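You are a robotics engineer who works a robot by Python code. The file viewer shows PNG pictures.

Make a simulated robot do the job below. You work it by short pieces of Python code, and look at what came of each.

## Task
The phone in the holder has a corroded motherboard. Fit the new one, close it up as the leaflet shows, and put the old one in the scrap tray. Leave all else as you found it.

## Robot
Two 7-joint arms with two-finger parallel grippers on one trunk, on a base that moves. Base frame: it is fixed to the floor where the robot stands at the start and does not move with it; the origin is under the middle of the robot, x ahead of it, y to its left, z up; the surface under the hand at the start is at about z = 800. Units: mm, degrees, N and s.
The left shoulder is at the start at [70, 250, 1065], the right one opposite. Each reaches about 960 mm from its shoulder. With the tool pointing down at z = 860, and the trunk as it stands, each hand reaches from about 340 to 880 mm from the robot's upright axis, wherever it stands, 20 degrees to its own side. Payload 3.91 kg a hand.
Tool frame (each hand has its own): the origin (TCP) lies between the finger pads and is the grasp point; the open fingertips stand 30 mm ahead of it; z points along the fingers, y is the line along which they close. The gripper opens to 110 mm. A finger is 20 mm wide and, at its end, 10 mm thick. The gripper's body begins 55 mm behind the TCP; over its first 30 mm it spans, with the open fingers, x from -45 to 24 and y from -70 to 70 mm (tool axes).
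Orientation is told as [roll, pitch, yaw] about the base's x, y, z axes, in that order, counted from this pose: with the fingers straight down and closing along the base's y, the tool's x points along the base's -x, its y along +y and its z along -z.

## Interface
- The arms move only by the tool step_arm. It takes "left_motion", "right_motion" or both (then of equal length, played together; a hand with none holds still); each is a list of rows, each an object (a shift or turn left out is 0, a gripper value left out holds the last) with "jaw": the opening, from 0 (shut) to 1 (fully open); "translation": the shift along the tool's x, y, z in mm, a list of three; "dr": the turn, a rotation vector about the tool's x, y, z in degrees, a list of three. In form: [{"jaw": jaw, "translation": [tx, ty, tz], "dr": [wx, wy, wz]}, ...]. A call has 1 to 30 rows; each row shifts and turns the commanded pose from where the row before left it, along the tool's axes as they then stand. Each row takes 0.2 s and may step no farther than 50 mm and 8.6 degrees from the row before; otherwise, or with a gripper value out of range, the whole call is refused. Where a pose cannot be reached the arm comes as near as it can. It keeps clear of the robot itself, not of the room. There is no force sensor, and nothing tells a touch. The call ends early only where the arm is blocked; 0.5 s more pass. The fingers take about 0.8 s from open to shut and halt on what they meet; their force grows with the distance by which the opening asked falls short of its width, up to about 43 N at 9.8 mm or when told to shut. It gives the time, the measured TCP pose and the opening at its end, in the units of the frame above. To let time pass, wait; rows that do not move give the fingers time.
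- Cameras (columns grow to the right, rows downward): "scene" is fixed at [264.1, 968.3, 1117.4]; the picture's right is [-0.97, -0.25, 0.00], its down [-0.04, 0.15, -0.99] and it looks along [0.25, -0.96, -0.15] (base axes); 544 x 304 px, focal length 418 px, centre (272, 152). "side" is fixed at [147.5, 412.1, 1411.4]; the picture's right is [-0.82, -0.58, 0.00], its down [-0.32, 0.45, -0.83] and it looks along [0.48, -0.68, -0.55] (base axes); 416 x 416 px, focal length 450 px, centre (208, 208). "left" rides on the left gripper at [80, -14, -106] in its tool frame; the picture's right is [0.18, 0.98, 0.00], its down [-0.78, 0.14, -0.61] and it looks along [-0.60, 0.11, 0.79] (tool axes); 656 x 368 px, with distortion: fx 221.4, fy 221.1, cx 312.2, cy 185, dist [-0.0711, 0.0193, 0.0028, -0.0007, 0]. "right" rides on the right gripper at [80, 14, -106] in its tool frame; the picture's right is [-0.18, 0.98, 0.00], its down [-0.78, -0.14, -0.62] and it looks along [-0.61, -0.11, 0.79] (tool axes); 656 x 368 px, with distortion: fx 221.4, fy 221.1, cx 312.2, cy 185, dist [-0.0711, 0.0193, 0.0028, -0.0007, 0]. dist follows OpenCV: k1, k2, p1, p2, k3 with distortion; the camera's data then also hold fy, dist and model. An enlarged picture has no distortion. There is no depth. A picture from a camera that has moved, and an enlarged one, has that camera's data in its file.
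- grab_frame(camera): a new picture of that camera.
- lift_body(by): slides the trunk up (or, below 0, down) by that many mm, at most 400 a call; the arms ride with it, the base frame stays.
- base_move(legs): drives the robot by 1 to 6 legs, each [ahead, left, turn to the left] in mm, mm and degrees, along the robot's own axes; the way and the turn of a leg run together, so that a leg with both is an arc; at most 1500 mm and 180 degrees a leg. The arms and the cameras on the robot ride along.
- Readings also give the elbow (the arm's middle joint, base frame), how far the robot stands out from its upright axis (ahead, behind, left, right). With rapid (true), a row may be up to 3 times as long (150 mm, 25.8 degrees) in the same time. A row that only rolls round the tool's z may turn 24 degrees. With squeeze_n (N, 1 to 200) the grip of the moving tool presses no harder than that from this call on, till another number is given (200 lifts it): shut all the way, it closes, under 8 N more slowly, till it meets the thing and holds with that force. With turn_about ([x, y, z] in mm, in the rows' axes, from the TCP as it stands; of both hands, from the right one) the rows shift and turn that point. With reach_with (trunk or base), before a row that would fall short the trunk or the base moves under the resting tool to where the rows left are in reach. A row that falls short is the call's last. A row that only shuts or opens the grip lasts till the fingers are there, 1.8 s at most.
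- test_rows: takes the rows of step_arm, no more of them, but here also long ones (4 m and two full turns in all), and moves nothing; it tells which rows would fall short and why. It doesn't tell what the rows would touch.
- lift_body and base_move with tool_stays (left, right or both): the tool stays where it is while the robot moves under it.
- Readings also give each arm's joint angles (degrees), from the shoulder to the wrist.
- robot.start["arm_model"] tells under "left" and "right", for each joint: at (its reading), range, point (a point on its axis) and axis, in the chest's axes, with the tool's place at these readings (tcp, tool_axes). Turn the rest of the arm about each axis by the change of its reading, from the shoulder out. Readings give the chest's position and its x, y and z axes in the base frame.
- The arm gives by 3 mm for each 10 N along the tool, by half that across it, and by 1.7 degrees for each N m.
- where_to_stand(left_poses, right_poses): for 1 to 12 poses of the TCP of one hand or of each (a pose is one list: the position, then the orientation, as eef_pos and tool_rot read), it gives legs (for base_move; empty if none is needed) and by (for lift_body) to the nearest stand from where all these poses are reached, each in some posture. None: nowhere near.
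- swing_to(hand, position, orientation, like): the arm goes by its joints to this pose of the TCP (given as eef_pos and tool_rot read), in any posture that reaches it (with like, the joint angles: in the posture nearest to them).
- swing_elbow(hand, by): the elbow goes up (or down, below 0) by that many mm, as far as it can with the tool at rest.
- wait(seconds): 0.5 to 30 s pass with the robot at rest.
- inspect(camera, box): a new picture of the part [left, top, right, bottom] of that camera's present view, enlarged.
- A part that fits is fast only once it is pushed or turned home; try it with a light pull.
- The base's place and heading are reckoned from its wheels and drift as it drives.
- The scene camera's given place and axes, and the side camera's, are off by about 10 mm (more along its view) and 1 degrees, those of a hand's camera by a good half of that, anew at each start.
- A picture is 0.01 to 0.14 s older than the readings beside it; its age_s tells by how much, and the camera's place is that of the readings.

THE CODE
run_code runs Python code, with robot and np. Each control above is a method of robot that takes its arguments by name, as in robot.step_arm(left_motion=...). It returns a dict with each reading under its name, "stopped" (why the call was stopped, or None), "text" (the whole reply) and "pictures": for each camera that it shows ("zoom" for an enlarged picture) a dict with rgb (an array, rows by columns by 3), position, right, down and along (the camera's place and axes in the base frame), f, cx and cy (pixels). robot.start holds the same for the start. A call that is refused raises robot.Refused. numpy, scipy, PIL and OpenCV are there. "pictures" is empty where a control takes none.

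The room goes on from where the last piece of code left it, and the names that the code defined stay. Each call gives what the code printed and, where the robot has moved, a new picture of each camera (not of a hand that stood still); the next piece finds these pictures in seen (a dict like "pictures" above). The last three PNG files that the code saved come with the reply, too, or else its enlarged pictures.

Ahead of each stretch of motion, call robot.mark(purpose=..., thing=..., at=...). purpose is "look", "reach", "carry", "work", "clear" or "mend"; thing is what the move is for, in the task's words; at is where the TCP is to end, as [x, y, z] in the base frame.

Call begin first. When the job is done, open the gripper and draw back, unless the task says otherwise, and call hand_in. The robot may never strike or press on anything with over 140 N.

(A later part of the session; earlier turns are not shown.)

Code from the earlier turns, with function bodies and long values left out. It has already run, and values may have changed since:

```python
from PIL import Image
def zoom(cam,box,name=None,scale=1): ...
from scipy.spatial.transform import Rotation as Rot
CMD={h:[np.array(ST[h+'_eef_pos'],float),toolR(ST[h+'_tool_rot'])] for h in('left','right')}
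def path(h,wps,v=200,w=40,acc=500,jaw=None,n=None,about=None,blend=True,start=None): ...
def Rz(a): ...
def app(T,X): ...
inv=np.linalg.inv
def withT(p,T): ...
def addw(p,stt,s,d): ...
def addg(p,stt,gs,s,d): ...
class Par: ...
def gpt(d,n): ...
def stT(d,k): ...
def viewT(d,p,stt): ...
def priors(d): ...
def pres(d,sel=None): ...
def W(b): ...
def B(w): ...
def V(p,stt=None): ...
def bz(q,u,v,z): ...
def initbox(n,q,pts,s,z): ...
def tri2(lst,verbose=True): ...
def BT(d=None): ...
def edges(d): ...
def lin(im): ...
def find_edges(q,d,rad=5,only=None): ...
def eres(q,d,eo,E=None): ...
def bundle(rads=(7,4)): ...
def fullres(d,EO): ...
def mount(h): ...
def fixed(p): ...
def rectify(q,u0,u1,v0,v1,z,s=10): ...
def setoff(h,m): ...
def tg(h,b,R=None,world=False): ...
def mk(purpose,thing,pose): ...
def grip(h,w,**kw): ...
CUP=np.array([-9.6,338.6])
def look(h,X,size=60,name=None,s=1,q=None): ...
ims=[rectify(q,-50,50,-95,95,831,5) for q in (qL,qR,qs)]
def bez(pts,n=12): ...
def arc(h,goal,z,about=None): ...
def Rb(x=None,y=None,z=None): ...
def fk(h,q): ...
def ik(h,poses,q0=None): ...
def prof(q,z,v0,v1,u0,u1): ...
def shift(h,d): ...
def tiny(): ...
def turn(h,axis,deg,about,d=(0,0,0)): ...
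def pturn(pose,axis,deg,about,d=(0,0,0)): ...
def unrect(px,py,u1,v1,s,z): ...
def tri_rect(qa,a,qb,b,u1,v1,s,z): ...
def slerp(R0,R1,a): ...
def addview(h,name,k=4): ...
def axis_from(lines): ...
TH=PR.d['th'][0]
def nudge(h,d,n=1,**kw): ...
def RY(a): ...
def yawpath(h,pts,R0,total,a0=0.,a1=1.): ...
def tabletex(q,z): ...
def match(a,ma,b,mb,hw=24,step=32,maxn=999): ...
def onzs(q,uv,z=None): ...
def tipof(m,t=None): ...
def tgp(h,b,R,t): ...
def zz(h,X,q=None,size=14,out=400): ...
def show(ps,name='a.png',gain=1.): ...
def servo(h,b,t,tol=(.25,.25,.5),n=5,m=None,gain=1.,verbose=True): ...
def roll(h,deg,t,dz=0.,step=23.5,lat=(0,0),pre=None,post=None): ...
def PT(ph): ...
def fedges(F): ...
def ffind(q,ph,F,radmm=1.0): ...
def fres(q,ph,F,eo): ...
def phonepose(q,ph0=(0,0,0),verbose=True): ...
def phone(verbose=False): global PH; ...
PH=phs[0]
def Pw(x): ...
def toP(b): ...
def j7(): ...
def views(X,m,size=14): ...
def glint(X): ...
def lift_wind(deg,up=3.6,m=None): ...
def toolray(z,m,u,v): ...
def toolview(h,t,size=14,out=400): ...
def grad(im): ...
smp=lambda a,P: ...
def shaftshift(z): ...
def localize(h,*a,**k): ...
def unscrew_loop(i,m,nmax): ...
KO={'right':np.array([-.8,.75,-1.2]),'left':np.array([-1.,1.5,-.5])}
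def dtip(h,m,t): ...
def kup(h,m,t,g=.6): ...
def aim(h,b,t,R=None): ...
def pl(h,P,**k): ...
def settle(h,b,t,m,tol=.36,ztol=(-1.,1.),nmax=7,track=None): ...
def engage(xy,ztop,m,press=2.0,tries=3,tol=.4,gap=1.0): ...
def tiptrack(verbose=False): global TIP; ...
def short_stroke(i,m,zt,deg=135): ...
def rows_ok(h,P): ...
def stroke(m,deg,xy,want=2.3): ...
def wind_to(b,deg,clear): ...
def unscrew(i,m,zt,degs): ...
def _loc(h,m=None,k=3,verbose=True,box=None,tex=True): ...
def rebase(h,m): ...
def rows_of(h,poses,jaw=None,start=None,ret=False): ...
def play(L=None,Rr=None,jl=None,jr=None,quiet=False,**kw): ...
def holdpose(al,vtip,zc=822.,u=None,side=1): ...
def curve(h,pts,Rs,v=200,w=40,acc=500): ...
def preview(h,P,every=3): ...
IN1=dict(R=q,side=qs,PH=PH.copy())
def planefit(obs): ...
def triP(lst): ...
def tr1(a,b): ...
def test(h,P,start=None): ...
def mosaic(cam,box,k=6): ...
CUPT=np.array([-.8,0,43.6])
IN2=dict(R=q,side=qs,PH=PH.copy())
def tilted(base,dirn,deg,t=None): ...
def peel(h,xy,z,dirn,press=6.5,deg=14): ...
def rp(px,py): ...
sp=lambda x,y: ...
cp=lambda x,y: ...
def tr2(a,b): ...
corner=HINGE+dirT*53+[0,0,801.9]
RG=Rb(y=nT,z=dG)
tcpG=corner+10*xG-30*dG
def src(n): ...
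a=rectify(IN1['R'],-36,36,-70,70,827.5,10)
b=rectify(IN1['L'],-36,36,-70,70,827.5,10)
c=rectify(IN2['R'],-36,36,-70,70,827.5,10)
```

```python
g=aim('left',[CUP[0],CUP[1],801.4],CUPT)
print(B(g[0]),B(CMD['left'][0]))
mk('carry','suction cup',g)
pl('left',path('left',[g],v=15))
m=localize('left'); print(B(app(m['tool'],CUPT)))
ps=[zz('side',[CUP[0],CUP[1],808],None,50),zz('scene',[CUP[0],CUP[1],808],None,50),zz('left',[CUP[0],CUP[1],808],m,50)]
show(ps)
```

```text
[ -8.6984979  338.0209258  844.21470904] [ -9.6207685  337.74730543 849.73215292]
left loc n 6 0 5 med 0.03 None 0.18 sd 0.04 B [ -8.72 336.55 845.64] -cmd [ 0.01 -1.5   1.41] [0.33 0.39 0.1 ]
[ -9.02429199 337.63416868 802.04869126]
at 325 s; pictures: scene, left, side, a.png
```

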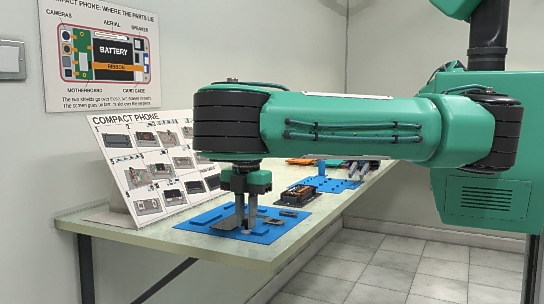

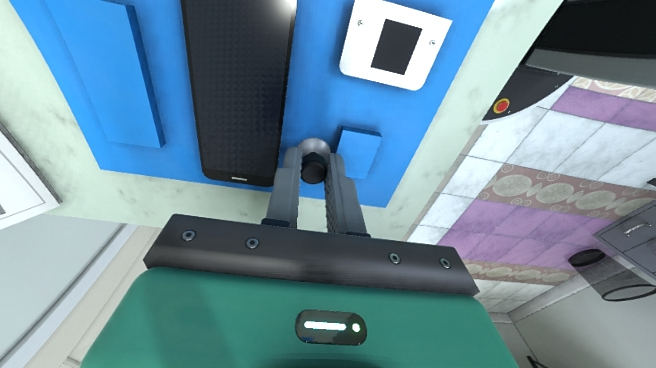

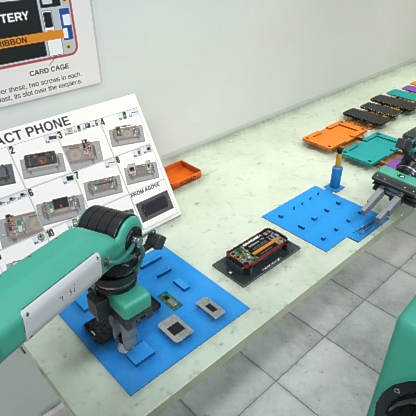

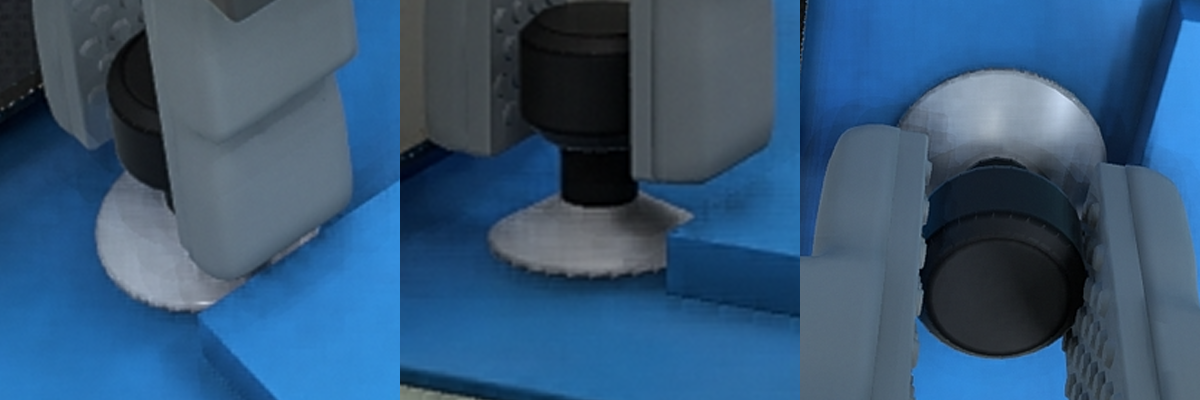

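```python
nudge('left',[-0.3,0.5,-0.7])
mk('clear','suction cup',shift('left',[0,0,45]))
grip('left',36)
print(phone(True))
VT,VR,Vd=holdpose(62,22,side=-1)
print(VT,Vd)
pre=VT-Vd*18+[0,0,14]
c0=B(CMD['left'][0])
P=curve('left',[W(c0+[0,0,55]),W([0,200,920]),W(pre+[0,25,25]),W(pre)],[(.12,CMD['left'][1]),(.9,VR),(1,VR)],v=170,w=35)
preview('left',P,2)
for p,R in P[::2]:
    print(B(p+R@[0,0,30]).round(0),B(p+R@[-45,0,-58]).round(0),B(p+R@[-45,0,-120]).round(0))
ps=[zz('side',[CUP[0],CUP[1],808],None,50),zz('scene',[CUP[0],CUP[1],808],None,50)]
show(ps)
```

```text
left t 325.8 pos [548.7  75.4 843. ] rot [0.2, -0.3, 78.4] w 36.1 err [-1.8 -4.6 -0.4] [ 0.32  0.12 -0.21] q [94.3, 39.9, -99.2, 110.6, -89.1, 83.2, -23.2]
 phone [ 0.27 -0.22  0.09] [('of', 29, np.float64(-0.01)), ('or', 30, np.float64(0.01)), ('in', 23, np.float64(0.08)), ('il', 20, np.float64(-0.05))]
[ 0.26837812 -0.21791245  0.08693248]
[  0.23499846  48.48842779 844.91362281] [ 0.         -0.88294759 -0.46947156]
every row is in reach
[ 95.  40. -99. 110. -88.  84. -24.] 0.0 [ -9. 339. 853.] [[-175.0, 667.0, 1084.0], [-9.0, 338.0, 1043.0]]
[ 97.  40. -94. 110. -82.  83. -24.] 0.0 [ -8. 317. 901.] [[-177.0, 668.0, 1097.0], [-8.0, 338.0, 1090.0]]
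[ 93.  39. -89. 109. -79.  73. -24.] 0.0 [ -4. 261. 911.] [[-167.0, 658.0, 1077.0], [-4.0, 326.0, 1089.0]]
[ 88.  36. -85. 108. -77.  63. -25.] 0.0 [ -1. 204. 916.] [[-157.0, 645.0, 1050.0], [-1.0, 310.0, 1074.0]]
[ 81.  33. -82. 107. -77.  51. -27.] 0.0 [  0. 148. 907.] [[-147.0, 626.0, 1008.0], [0.0, 288.0, 1036.0]]
[ 72.  29. -80. 104. -77.  39. -32.] 0.0 [  0.  93. 891.] [[-143.0, 599.0, 954.0], [0.0, 259.0, 984.0]]
[ 70.  25. -81. 102. -79.  37. -32.] 0.0 [  0.  64. 867.] [[-136.0, 576.0, 938.0], [0.0, 232.0, 957.0]]
[ -9. 339. 823.] [ -9. 384. 911.] [ -9. 383. 973.]
[ -8. 314. 871.] [ -8. 368. 954.] [  -8.  375. 1015.]
[ -4. 251. 882.] [ -4. 323. 950.] [  -4.  344. 1008.]
[ -1. 187. 891.] [ -1. 274. 939.] [ -1. 308. 991.]
[  0. 126. 887.] [  0. 221. 913.] [  0. 267. 955.]
[  0.  67. 877.] [  0. 165. 880.] [  0. 220. 910.]
[  0.  38. 853.] [  0. 137. 855.] [  0. 191. 884.]
at 326 s; pictures: scene, left, side, a.png
```

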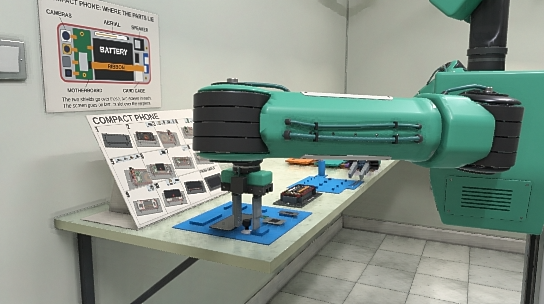

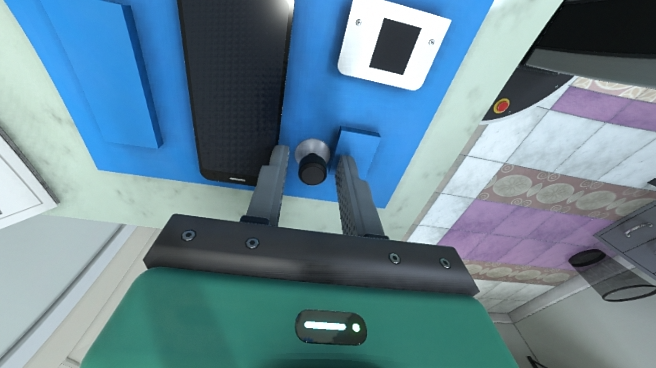

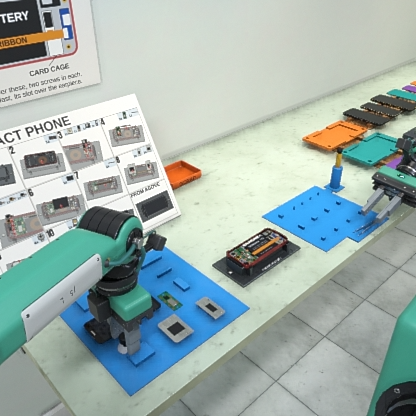

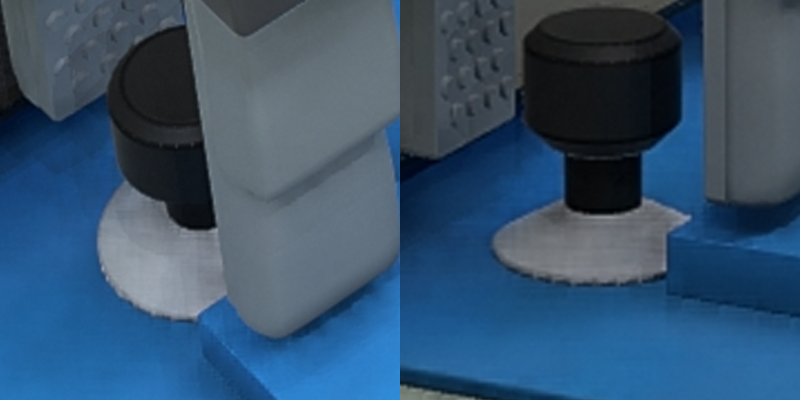

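```python
robot.mark(purpose='reach',thing='phone frame',at=[float(a) for a in W(VT).round(1)])
n=len(P); jl=[36 if i<2 else 36+(76-36)*min(1,(i-1)/5) for i in range(n)]
play(P,jl=jl)
m=localize('left'); kup('left',m,[0,0,30],1.); print(KO)
show([rectify(m,-45,45,-75,75,828,8)])
```

```text
left t 328.8 pos [ 503.8 -195.   867.7] rot [0.2, 61.9, 78.3] w 75.6 err [-1.5 -4.4  0.3] [ 0.1   0.06 -0.48] q [70.7, 24.8, -81.4, 101.9, -78.9, 36.5, -32.4]
left loc n 17 4 104 med 0.11 0.11 0.06 sd 0.04 B [  0.82  64.57 867.4 ] -cmd [0.55 0.22 0.01] [ 0.15  0.03 -0.18]
{'right': array([ 1.52648291, -0.25695321,  1.84564567]), 'left': array([ 0.45751899,  0.26045131, -0.06158882])}
at 329 s; pictures: scene, left, side, a.png
```

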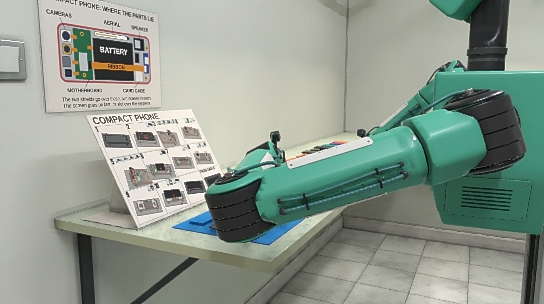

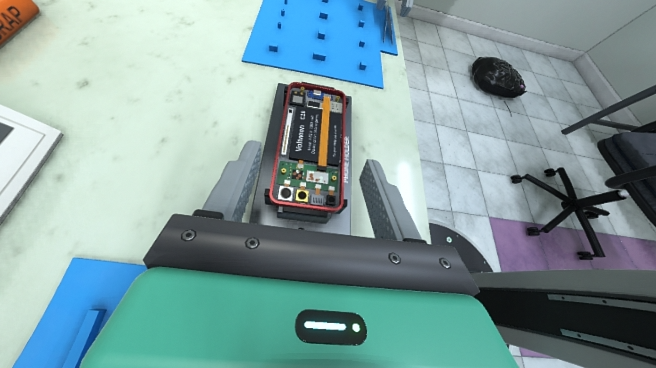

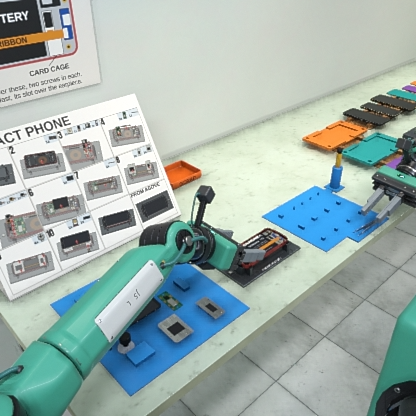

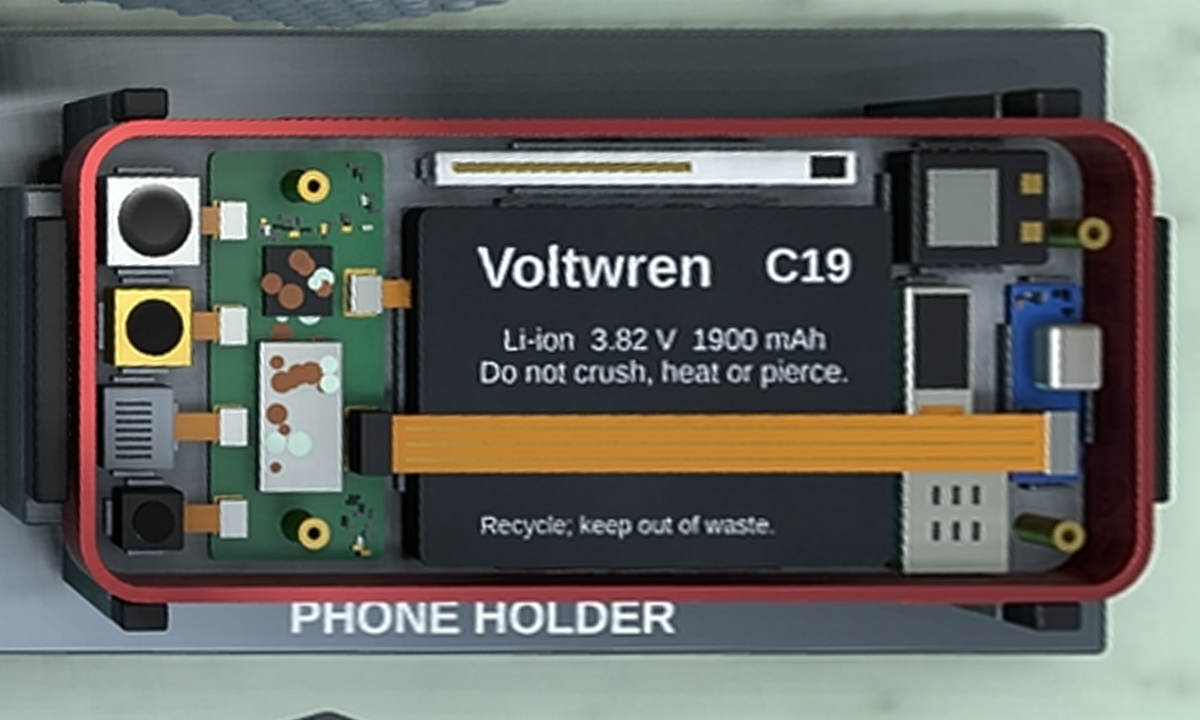

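```python
IN3={'L':m,'PH':PH.copy()}
a=zz('left',[30,34,828],m,36,500); b=zz('side',[-30,30,826],None,50,500); c=zz('left',[-30,34,828],m,36,500)
show([a,b,c])
show([rectify(IN2['R'],20,40,-10,70,828,16)],'b.png')
```

```text
at 329 s; pictures: a.png, b.png
```

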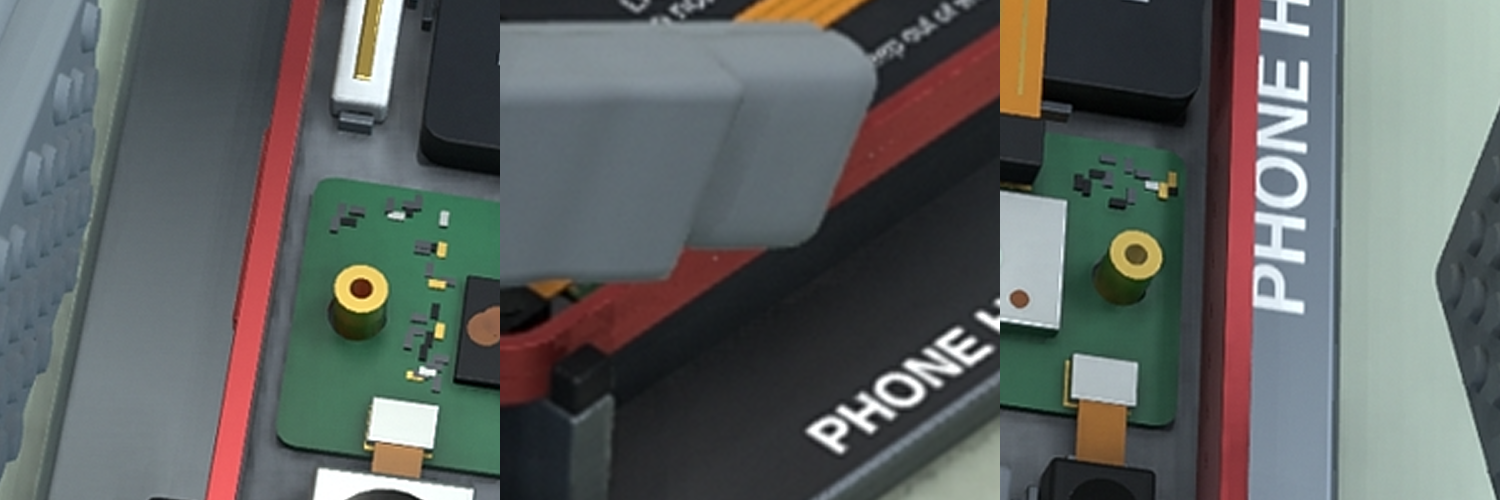

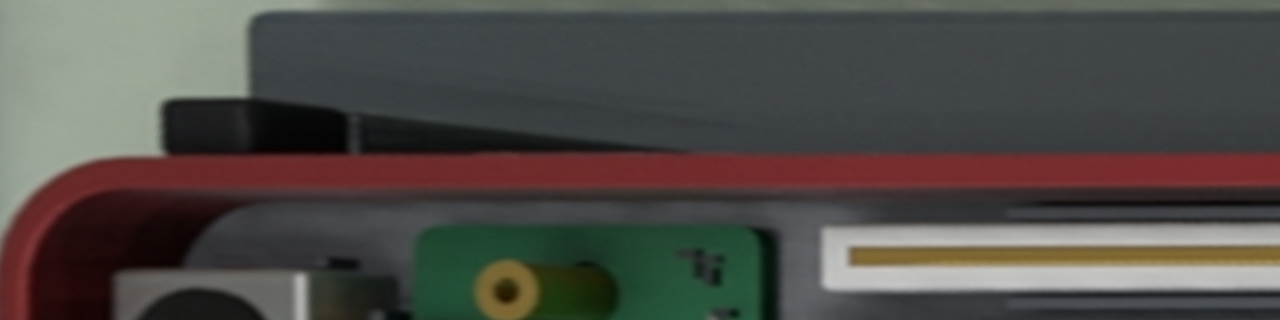

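```python
VT,VR,Vd=holdpose(62,7,side=-1)
g=aim('left',VT,[0,0,0],VR)
mk('reach','phone frame',g)
n0=path('left',[g],v=60)
play(n0,jl=[76-6*min(1,(i+1)/len(n0)) for i in range(len(n0))])
m=localize('left'); print(B(m['tool'][:3,3])-VT, B(app(m['tool'],[0,0,30]))-(VT+30*Vd))
show([rectify(m,-45,45,-75,75,828,8)])
```

```text
left t 330.3 pos [ 498.9 -224.9  844.5] rot [0.9, 61.7, 78.9] w 70.0 err [ 0.3 -3.9 -0.4] [ 0.36  0.35 -0.5 ] q [69.5, 20.4, -83.2, 98.6, -81.6, 34.6, -31.3]
left loc n 14 3 84 med 0.11 0.14 0.05 sd 0.05 B [  0.64  33.17 844.62] -cmd [ 0.85 -0.08 -0.32] [ 0.27  0.39 -0.11]
[ 0.38082344 -0.31470328 -0.2975315 ] [ 0.25020604 -0.23745027 -0.44127223]
at 330 s; pictures: scene, left, side, a.png
```

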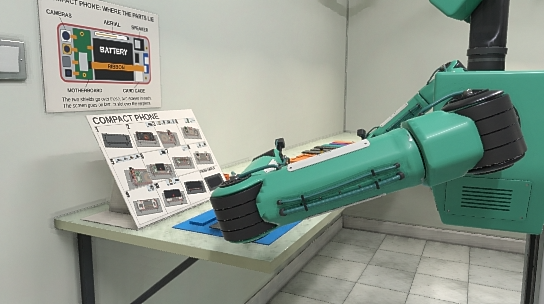

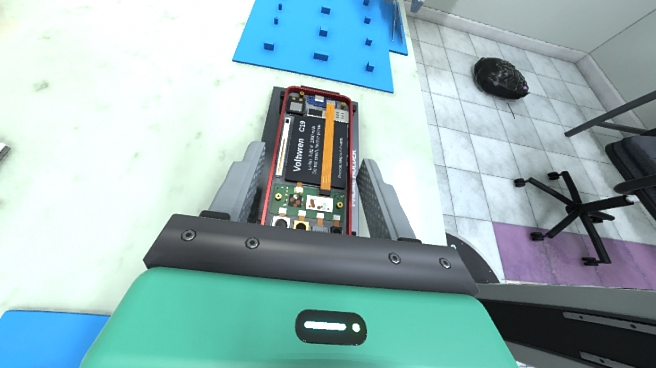

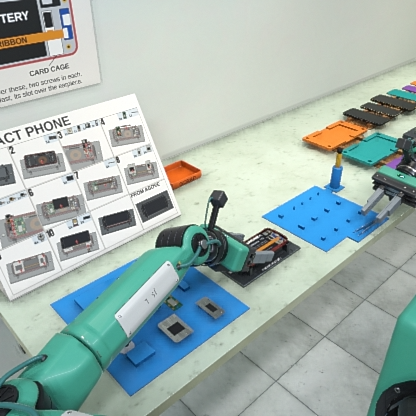

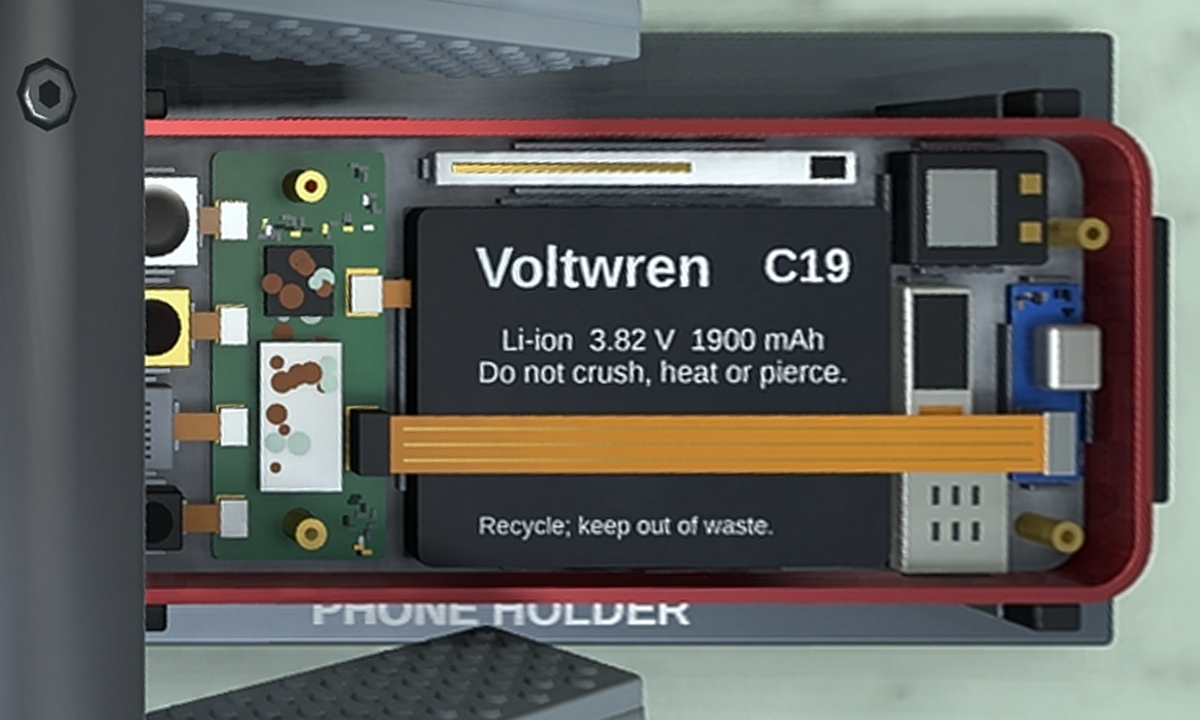

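```python
mk('work','phone frame',shift('left',[0,0,-3]))
grip('left',0,squeeze_n=35)
nudge('left',[0,0,-3],2)
m=localize('left'); ML_V=m
print(B(m['tool'][:3,3])-VT, phonepose(m,PH,True))
mr=localize('right')
print(B(mr['tool'][:3,3]),tcpG, B(mr['tool'][:3,3])-tcpG)
show([rectify(mr,-135,-65,-335,-200,806.2,8)],'b.png')
show([rectify(m,-45,45,-75,75,828,8)])
```

```text
left t 331.1 pos [ 496.9 -224.7  845.5] rot [-0.1, 61.9, 78.0] w 58.7 err [-1.7 -3.7  0.6] [ 0.07 -0.08 -0.52] q [69.4, 20.6, -83.3, 98.9, -82.0, 34.2, -31.3]
left loc n 14 3 89 med 0.11 0.17 0.05 sd 0.06 B [ -0.01  33.47 844.57] -cmd [0.19 0.24 2.58] [ 0.02 -0.29 -0.15]
 phone [-0.08 -0.25 -0.02] [('on', 30, np.float64(-0.14)), ('of', 30, np.float64(-0.04)), ('or', 30, np.float64(0.0))]
[-0.27174357 -0.01686241 -0.34478976] [-0.07828612 -0.24828684 -0.02316716]
right loc n 20 0 66 med 0.05 None 0.07 sd 0.04 B [-104.64 -292.86  843.77] -cmd [ 1.61 -0.21  2.48] [-0.22  0.06  0.13]
[-104.63796876 -292.85695811  843.77281625] [-105.96007761 -288.10250378  823.23755387] [ 1.32210885 -4.75445433 20.53526238]
at 332 s; pictures: scene, left, side, b.png, a.png
```

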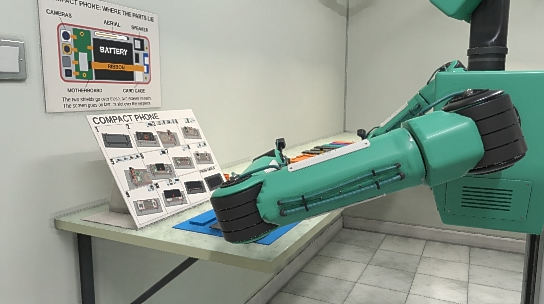

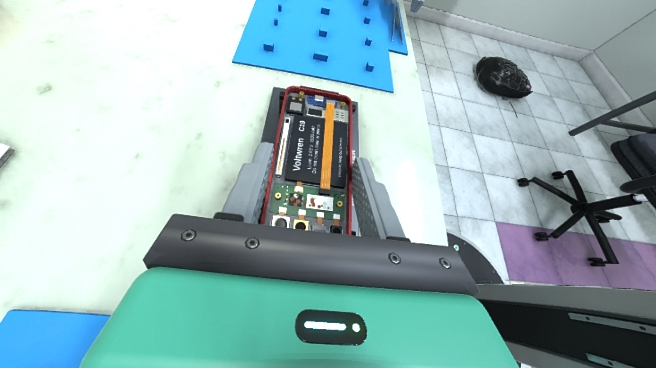

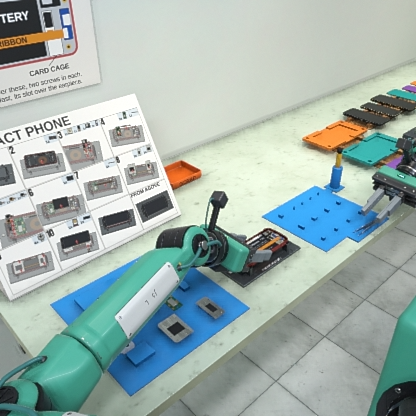

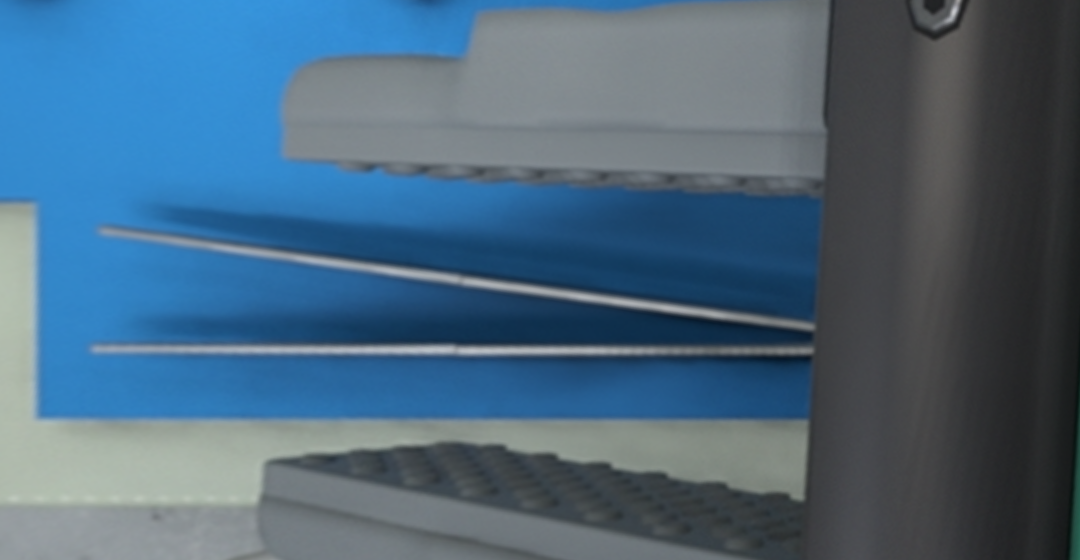

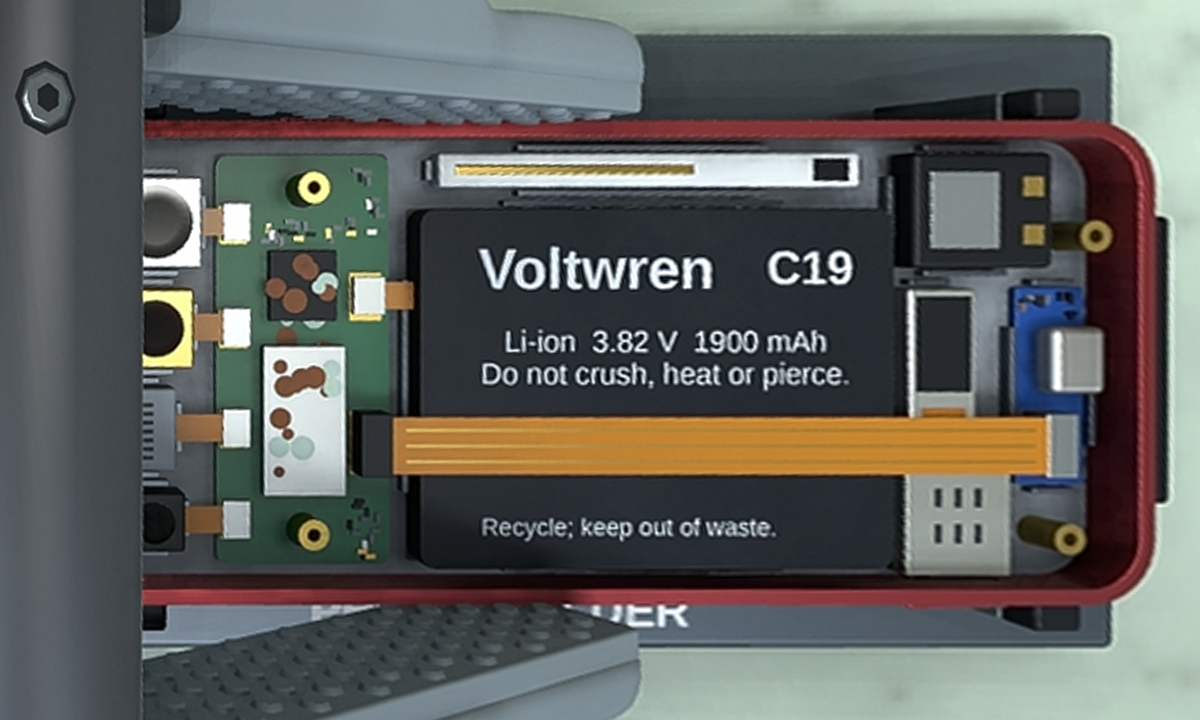

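```python
PH=phonepose(m,PH,False); IN3={'L':m,'PH':PH.copy()}
kup('right',mr,[0,0,30],1.)
tp=app(inv(np.eye(4)),[0,0,0])
ct=RG.T@(W(corner)-W(tcpG)); print(ct, KO)
g=aim('right',corner+[0,0,0.9],ct,RG)
mk('reach','tweezers',g)
pl('right',path('right',[g],v=40),jr=22)
mr=localize('right'); print(B(app(mr['tool'],ct))-corner)
show([rectify(mr,-135,-65,-335,-200,806.2,8)],'b.png')
show([zz('side',[-104,-275,808],None,110,600),zz('scene',[-104,-275,808],None,110,600)])
```

```text
[-10.01605517  -0.00052384  29.9946435 ] {'right': array([ 1.53654972, -0.24895491,  2.37521346]), 'left': array([ 0.45751899,  0.26045131, -0.06158882])}
right loc n 21 0 36 med 0.06 None 0.05 sd 0.04 B [-106.8  -288.6   824.07] -cmd [ 0.73 -0.73  2.26] [-0.09  0.1   0.14]
[-0.93608076 -0.52658228  0.79271528]
at 333 s; pictures: scene, right, side, b.png, a.png
```

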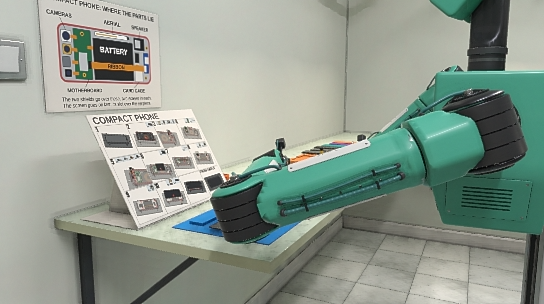

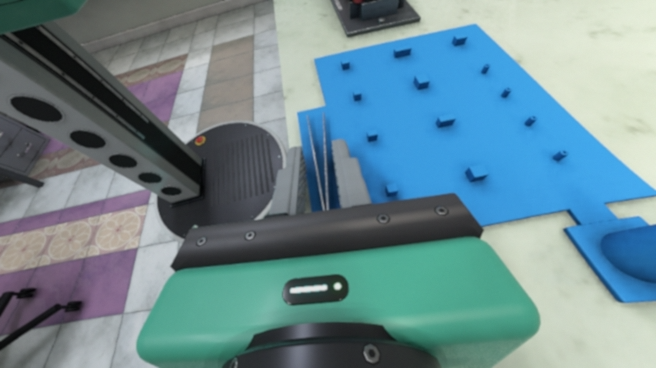

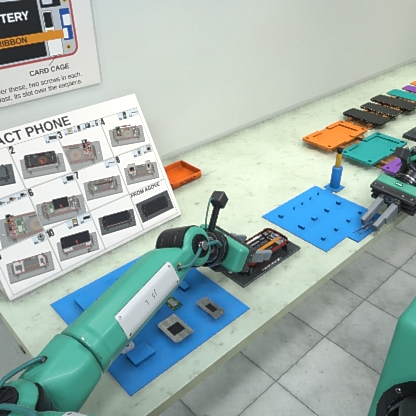

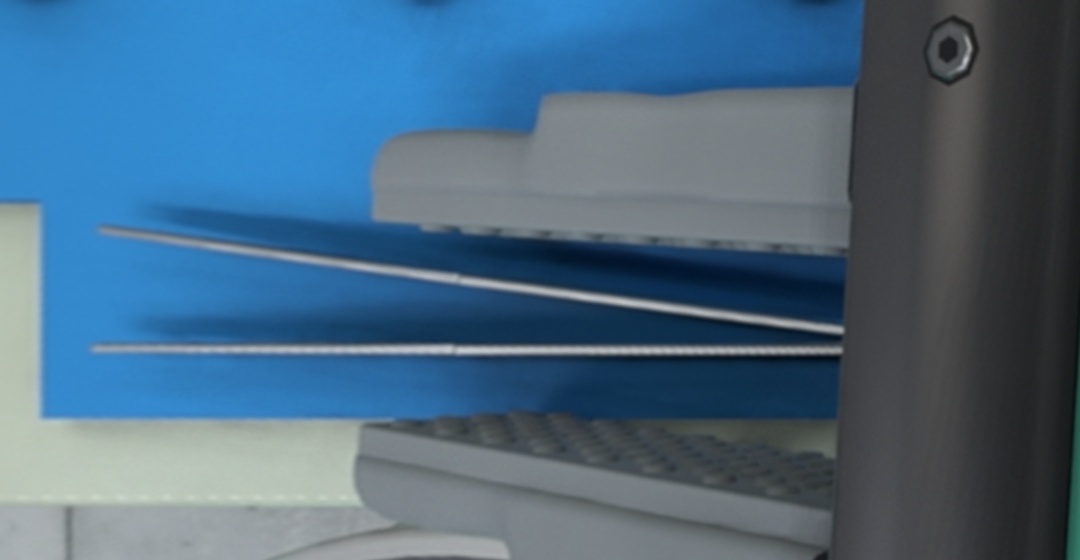

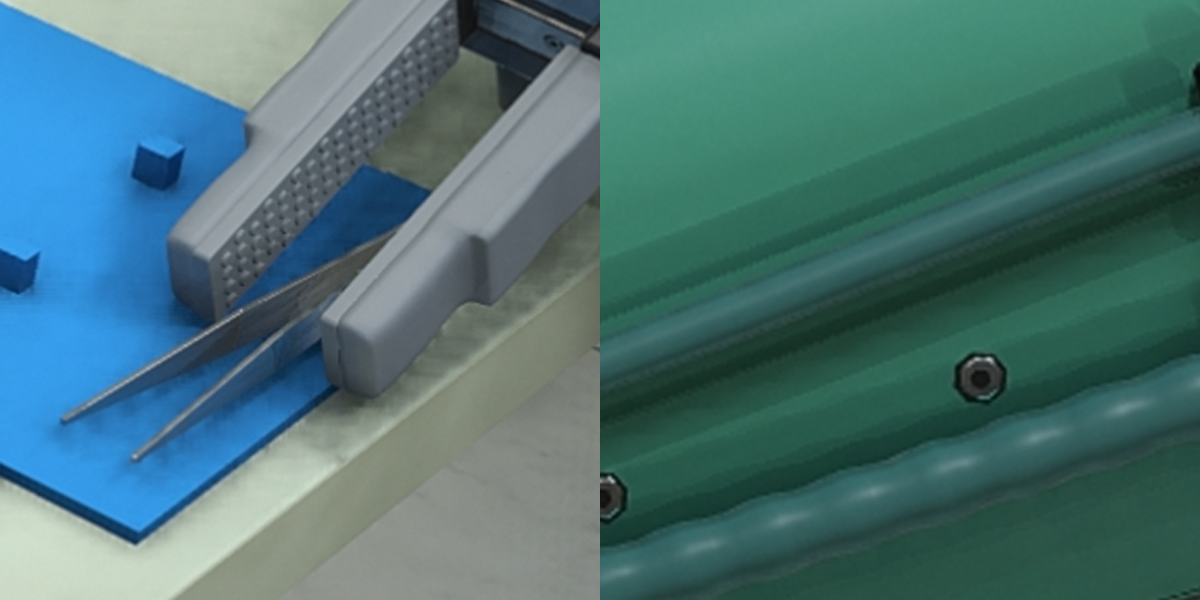

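```python
nudge('right',[0.8,0.5,-0.7])
grip('right',0,squeeze_n=25)
mr=localize('right'); print(B(app(mr['tool'],ct))-corner)
TW_HOME=mr['tool'].copy()
pr=zz('right',[-101,-213,806.2],mr,30,600); psd=zz('side',[-101,-213,806.2],None,30,600)
show([pr,psd])
show([rectify(mr,-135,-65,-335,-200,806.2,8)],'b.png')
```

```text
right t 334.2 pos [ 327.5 -515.1  824.8] rot [0.3, 65.7, -105.1] w 1.0 err [-3.2 -0.9  3.5] [-0.32 -0.02 -0.21] q [-7.9, 105.8, -33.7, 102.4, -0.8, 65.0, -128.6]
right loc n 21 0 35 med 0.05 None 0.05 sd 0.04 B [-105.81 -288.1   824.09] -cmd [ 0.89 -0.75  2.98] [-0.27 -0.08  0.08]
[ 0.15403222 -0.08863084  0.75273762]
at 334 s; pictures: scene, right, side, a.png, b.png
```

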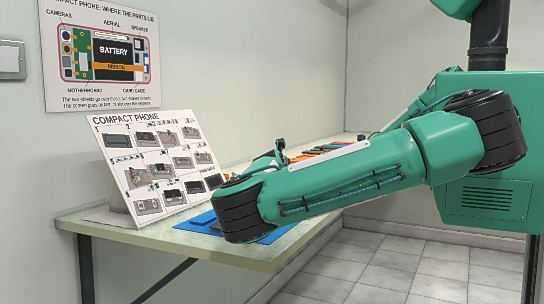

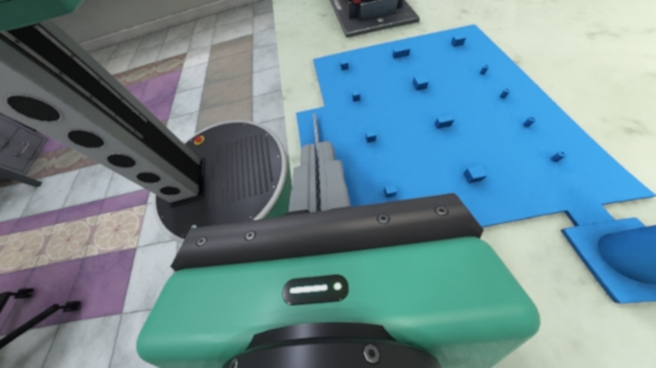

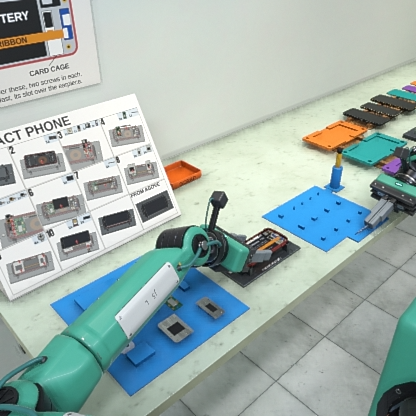

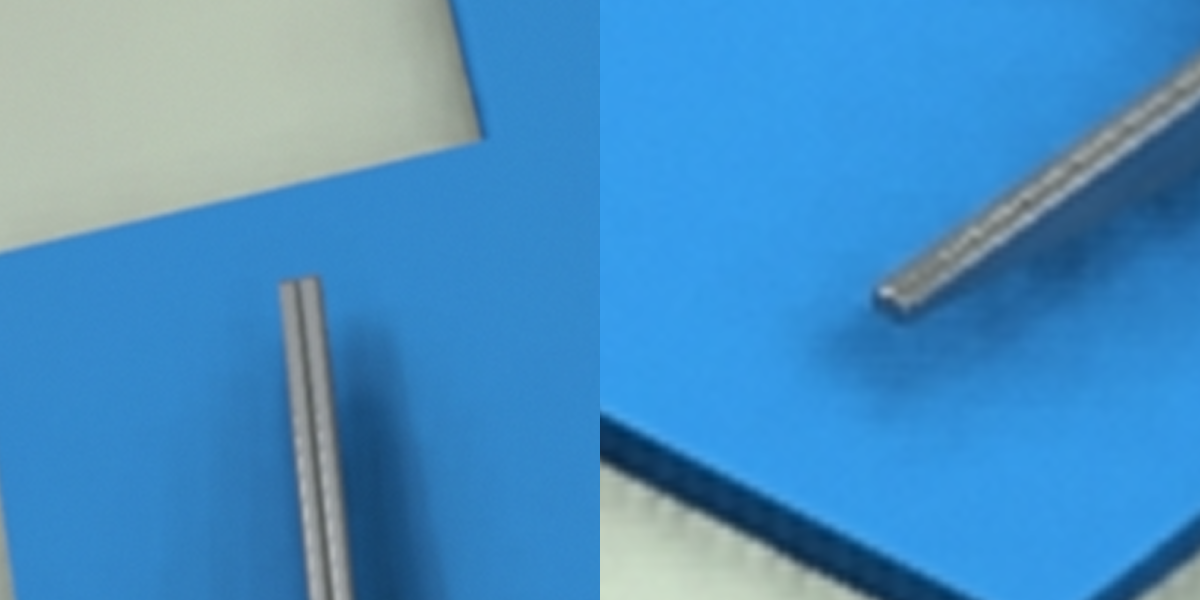

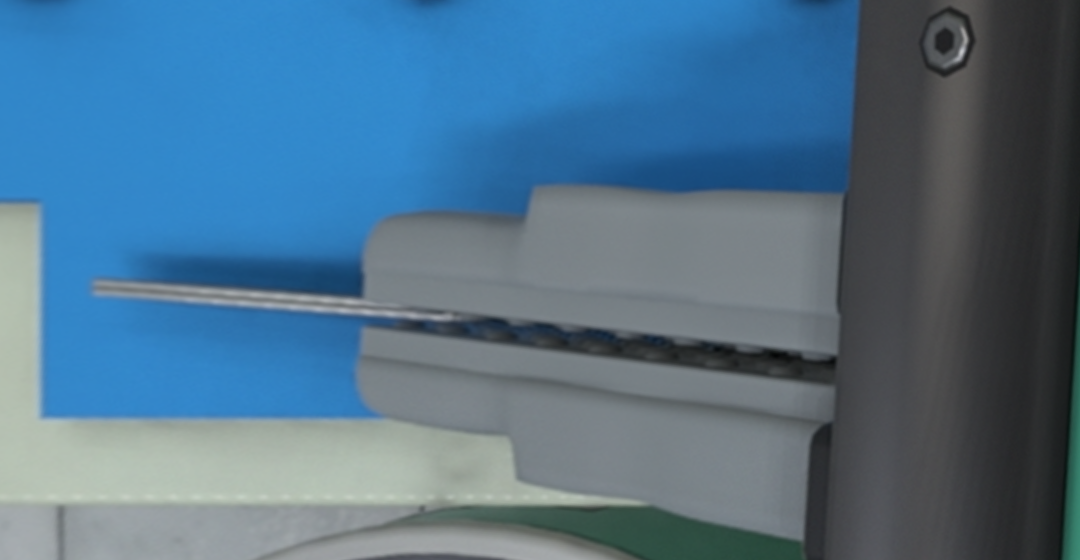

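```python
X=tri2([(pr,299,281),(psd,888,302)])
TW=app(inv(mr['tool']),X); print(TW)
TWA=mr['tool'][:3,:3].T@Rz(TH)@np.array([np.sin(np.radians(3.75)),np.cos(np.radians(3.75)),0]); print(TWA)
s24,c24=np.sin(np.radians(24)),np.cos(np.radians(24))
RT=Rb(y=[-1,0,0],z=[0,s24,-c24])
print(Rz(-TH)@RT@TWA)
# ribbon plugs from the left picture
r=rectify(m,-20,0,20,36,829,40); r2=rectify(m,-20,0,-64,-48,829,40); show([r,r2])
R0=CMD['right'][1]
rv=Rot.from_matrix(RT@R0.T).as_rotvec(); print(np.degrees(np.linalg.norm(rv)),Rz(-TH)@rv/np.linalg.norm(rv))
ax=rv/np.linalg.norm(rv)
for sg in (1,-1):
    Rm=Rot.from_rotvec(ax*sg*np.pi/2).as_matrix()@R0
    t0=B(CMD['right'][0])
    gT=aim('right',[-10.5,28.7,848],TW,RT)
    P=curve('right',[W(t0+[0,0,70]),W([-60,-150,935]),gT[0]+[0,0,22],gT[0]],[(.1,R0),(.5,Rm),(.92,RT),(1,RT)],v=150,w=41)
    print(sg,len(P)); preview('right',P,4)
```

```text
B [-112.32 -225.32  813.63] miss [12.18, 12.18]
[ 16.00949465 -10.51755905  61.03675589]
[0.41076023 0.00175025 0.91174172]
[-0.00175025 -0.00440937 -0.99998875]
177.37949155653018 [ 0.02315663  0.70695462 -0.70687972]
1 26
every row is in reach
[  -8.  105.  -32.  102.   -1.   66. -127.] 0.0 [-107. -287.  831.] [[-395.0, -481.0, 1153.0], [-118.0, -461.0, 908.0]]
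[  -4.  119.  -37.  112.   15.   57. -111.] 0.0 [ -99. -265.  896.] [[-399.0, -449.0, 1242.0], [-138.0, -432.0, 980.0]]
[ -8. 129. -32. 123.  30.  41. -89.] 0.0 [ -82. -214.  914.] [[-379.0, -408.0, 1301.0], [-146.0, -361.0, 1016.0]]
[-14. 143. -23. 130.  48.  29. -66.] 0.0 [ -65. -162.  929.] [[-341.0, -336.0, 1362.0], [-137.0, -283.0, 1057.0]]
[-18. 147.  -7. 131.  24.  16.   0.] 0.0 [ -50. -104.  934.] [[-317.0, -308.0, 1373.0], [-109.0, -200.0, 1086.0]]
[-26. 147.  12. 126. -24.  23.  87.] 0.0 [-36. -44. 932.] [[-271.0, -300.0, 1355.0], [-66.0, -124.0, 1101.0]]
[-39. 147.  29. 118. -35.  34. 126.] 0.0 [-23.  19. 917.] [[-207.0, -291.0, 1312.0], [-22.0, -59.0, 1091.0]]
-1 26
right hand would fall short: row 20, 21, 22, 23, 24, 25 (row 20: joint 6, 7 at its end (1 is at the shoulder); short by 4.0 mm and 3.0 degrees; another posture of the arm reaches the last pose; with reach_with the robot looks for a place from which the rows are in reach)
[  -8.  105.  -32.  102.   -1.   66. -127.] 0.0 [-107. -287.  831.] [[-395.0, -481.0, 1153.0], [-118.0, -461.0, 908.0]]
[  -5.  106.  -23.  104.   -9.   73. -136.] 0.0 [ -99. -264.  897.] [[-399.0, -480.0, 1161.0], [-80.0, -435.0, 977.0]]
[ -27.  107.    7.  105.  -17.   75. -154.] 0.0 [ -81. -212.  915.] [[-356.0, -473.0, 1157.0], [-31.0, -368.0, 1012.0]]
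[ -41.  112.   28.  107.  -26.   74. -172.] 0.0 [ -63. -158.  930.] [[-310.0, -456.0, 1167.0], [0.0, -289.0, 1052.0]]
[ -66.  112.   66.  113.  -49.   75. -172.] 19.9 [ -49. -101.  934.] [[-272.0, -449.0, 1121.0], [-5.0, -194.0, 1093.0]]
[ -66.  120.   70.  123.  -70.   66. -172.] 51.7 [-36. -43. 932.] [[-227.0, -419.0, 1143.0], [-49.0, -95.0, 1112.0]]
[ -38.  147.   28.  131.  -93.   19. -172.] 59.6 [-23.  19. 918.] [[-214.0, -292.0, 1319.0], [-94.0, -46.0, 1068.0]]
at 334 s; pictures: scene, side, a.png
```

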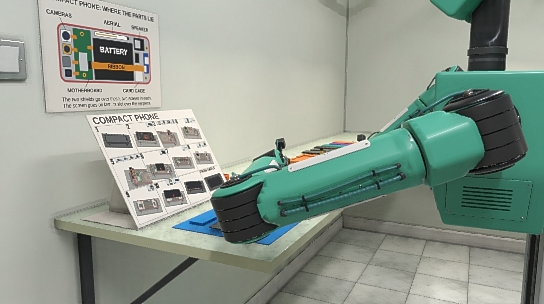

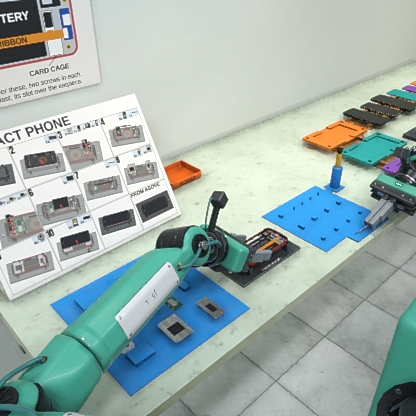

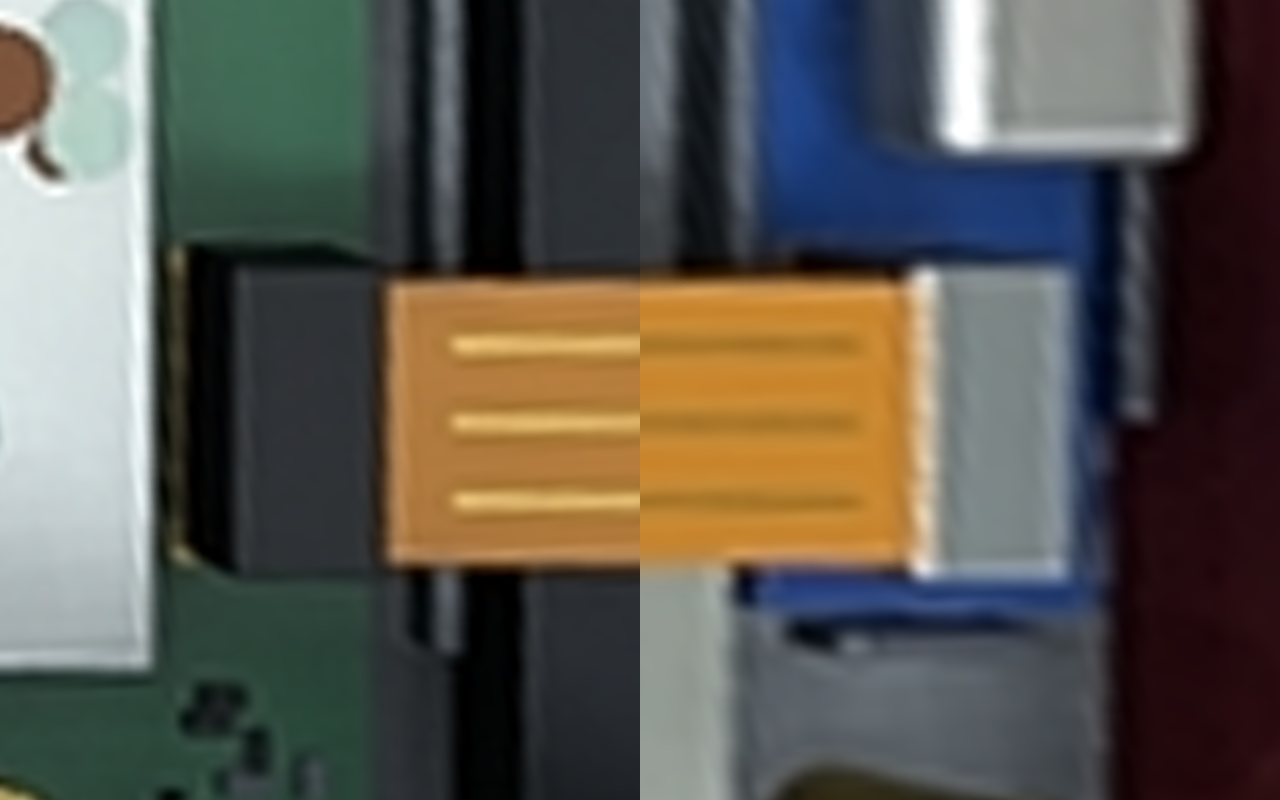

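```python
X=tri2([(pr,299,281),(psd,288,302)])
TW=app(inv(mr['tool']),X); print(TW)
Rm=Rot.from_rotvec(ax*np.pi/2).as_matrix()@R0
gT=aim('right',[-10.5,28.2,842],TW,RT); print(B(gT[0]))
P=curve('right',[W(t0+[0,0,75]),W([-60,-150,945]),gT[0]+[0,0,25],gT[0]],[(.1,R0),(.48,Rm),(.86,RT),(1,RT)],v=150,w=41)
print(len(P)); test('right',P)
heel=TW-118*TWA
for (q,e),(p,R) in list(zip(ik('right',P),P))[::2]:
    print(q.round(0),'tip',B(p+R@TW).round(0),'heel',B(p+R@heel).round(0),'cam',B(p+R@[80,14,-106]).round(0),'blk',B(p+R@[-45,70,-55]).round(0),B(p+R@[-45,-70,-55]).round(0))
print(B(m['position']))
```

```text
B [-100.86 -212.02  806.5 ] miss [0.0, 0.0]
[15.23223704  0.05113543 76.7420564 ]
[-11.98981237  11.1111277  915.91847521]
27
every row is in reach
[  -8.  105.  -32.  102.   -1.   66. -127.] tip [-102. -211.  813.] heel [-110. -329.  813.] cam [ -97. -352.  947.] blk [ -41. -360.  812.] [-181. -351.  812.]
[  -4.  113.  -36.  106.    6.   64. -122.] tip [ -95. -209.  857.] heel [-114. -325.  858.] cam [ -91. -351.  990.] blk [ -50. -363.  850.] [-188. -341.  864.]
[  -4.  119.  -38.  111.   15.   58. -112.] tip [ -79. -198.  877.] heel [-121. -309.  883.] cam [ -78. -342. 1008.] blk [ -68. -358.  863.] [-193. -310.  903.]
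[  -5.  125.  -37.  117.   22.   51. -101.] tip [ -63. -181.  885.] heel [-123. -281.  900.] cam [ -63. -325. 1015.] blk [ -85. -340.  871.] [-188. -269.  934.]
[ -7. 130. -34. 122.  30.  43. -90.] tip [ -47. -163.  887.] heel [-122. -251.  915.] cam [ -51. -308. 1017.] blk [-102. -314.  880.] [-176. -227.  961.]
[-10. 136. -30. 126.  39.  37. -79.] tip [ -35. -146.  888.] heel [-118. -219.  931.] cam [ -42. -291. 1018.] blk [-118. -284.  894.] [-156. -186.  986.]
[-13. 144. -26. 129.  47.  32. -66.] tip [ -25. -130.  888.] heel [-111. -186.  947.] cam [ -35. -274. 1019.] blk [-131. -249.  912.] [-131. -148. 1008.]
[-13. 147. -19. 130.  43.  25. -41.] tip [ -19. -112.  886.] heel [-101. -152.  961.] cam [ -31. -255. 1018.] blk [-139. -209.  931.] [-101. -112. 1025.]
[-14. 147. -10. 130.  23.  20.  -1.] tip [-16. -93. 881.] heel [ -88. -118.  971.] cam [ -29. -234. 1014.] blk [-142. -166.  950.] [ -68.  -81. 1033.]
[-18. 147.  -2. 128.  -2.  20.  43.] tip [-15. -72. 875.] heel [-72. -85. 977.] cam [ -30. -211. 1010.] blk [-137. -121.  967.] [ -34.  -54. 1034.]
[-22. 147.   7. 125. -17.  25.  76.] tip [-17. -49. 870.] heel [-55. -54. 981.] cam [ -32. -186. 1007.] blk [-126.  -77.  985.] [  -1.  -32. 1029.]
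[-28. 147.  15. 121. -22.  32. 100.] tip [-20. -25. 866.] heel [-36. -25. 983.] cam [ -35. -160. 1006.] blk [-108.  -33. 1001.] [  29.  -15. 1019.]
[-34. 147.  24. 117. -27.  37. 119.] tip [-17.  13. 865.] heel [-16.  14. 983.] cam [ -30. -120. 1006.] blk [ -86.   15. 1010.] [  54.   15. 1010.]
[-40. 147.  28. 117. -33.  35. 124.] tip [-12.  28. 840.] heel [-12.  29. 958.] cam [ -26. -105.  980.] blk [-82.  30. 984.] [ 58.  30. 984.]
[ 16.00868708  89.09729279 971.42398765]
at 334 s; pictures: scene, side
```

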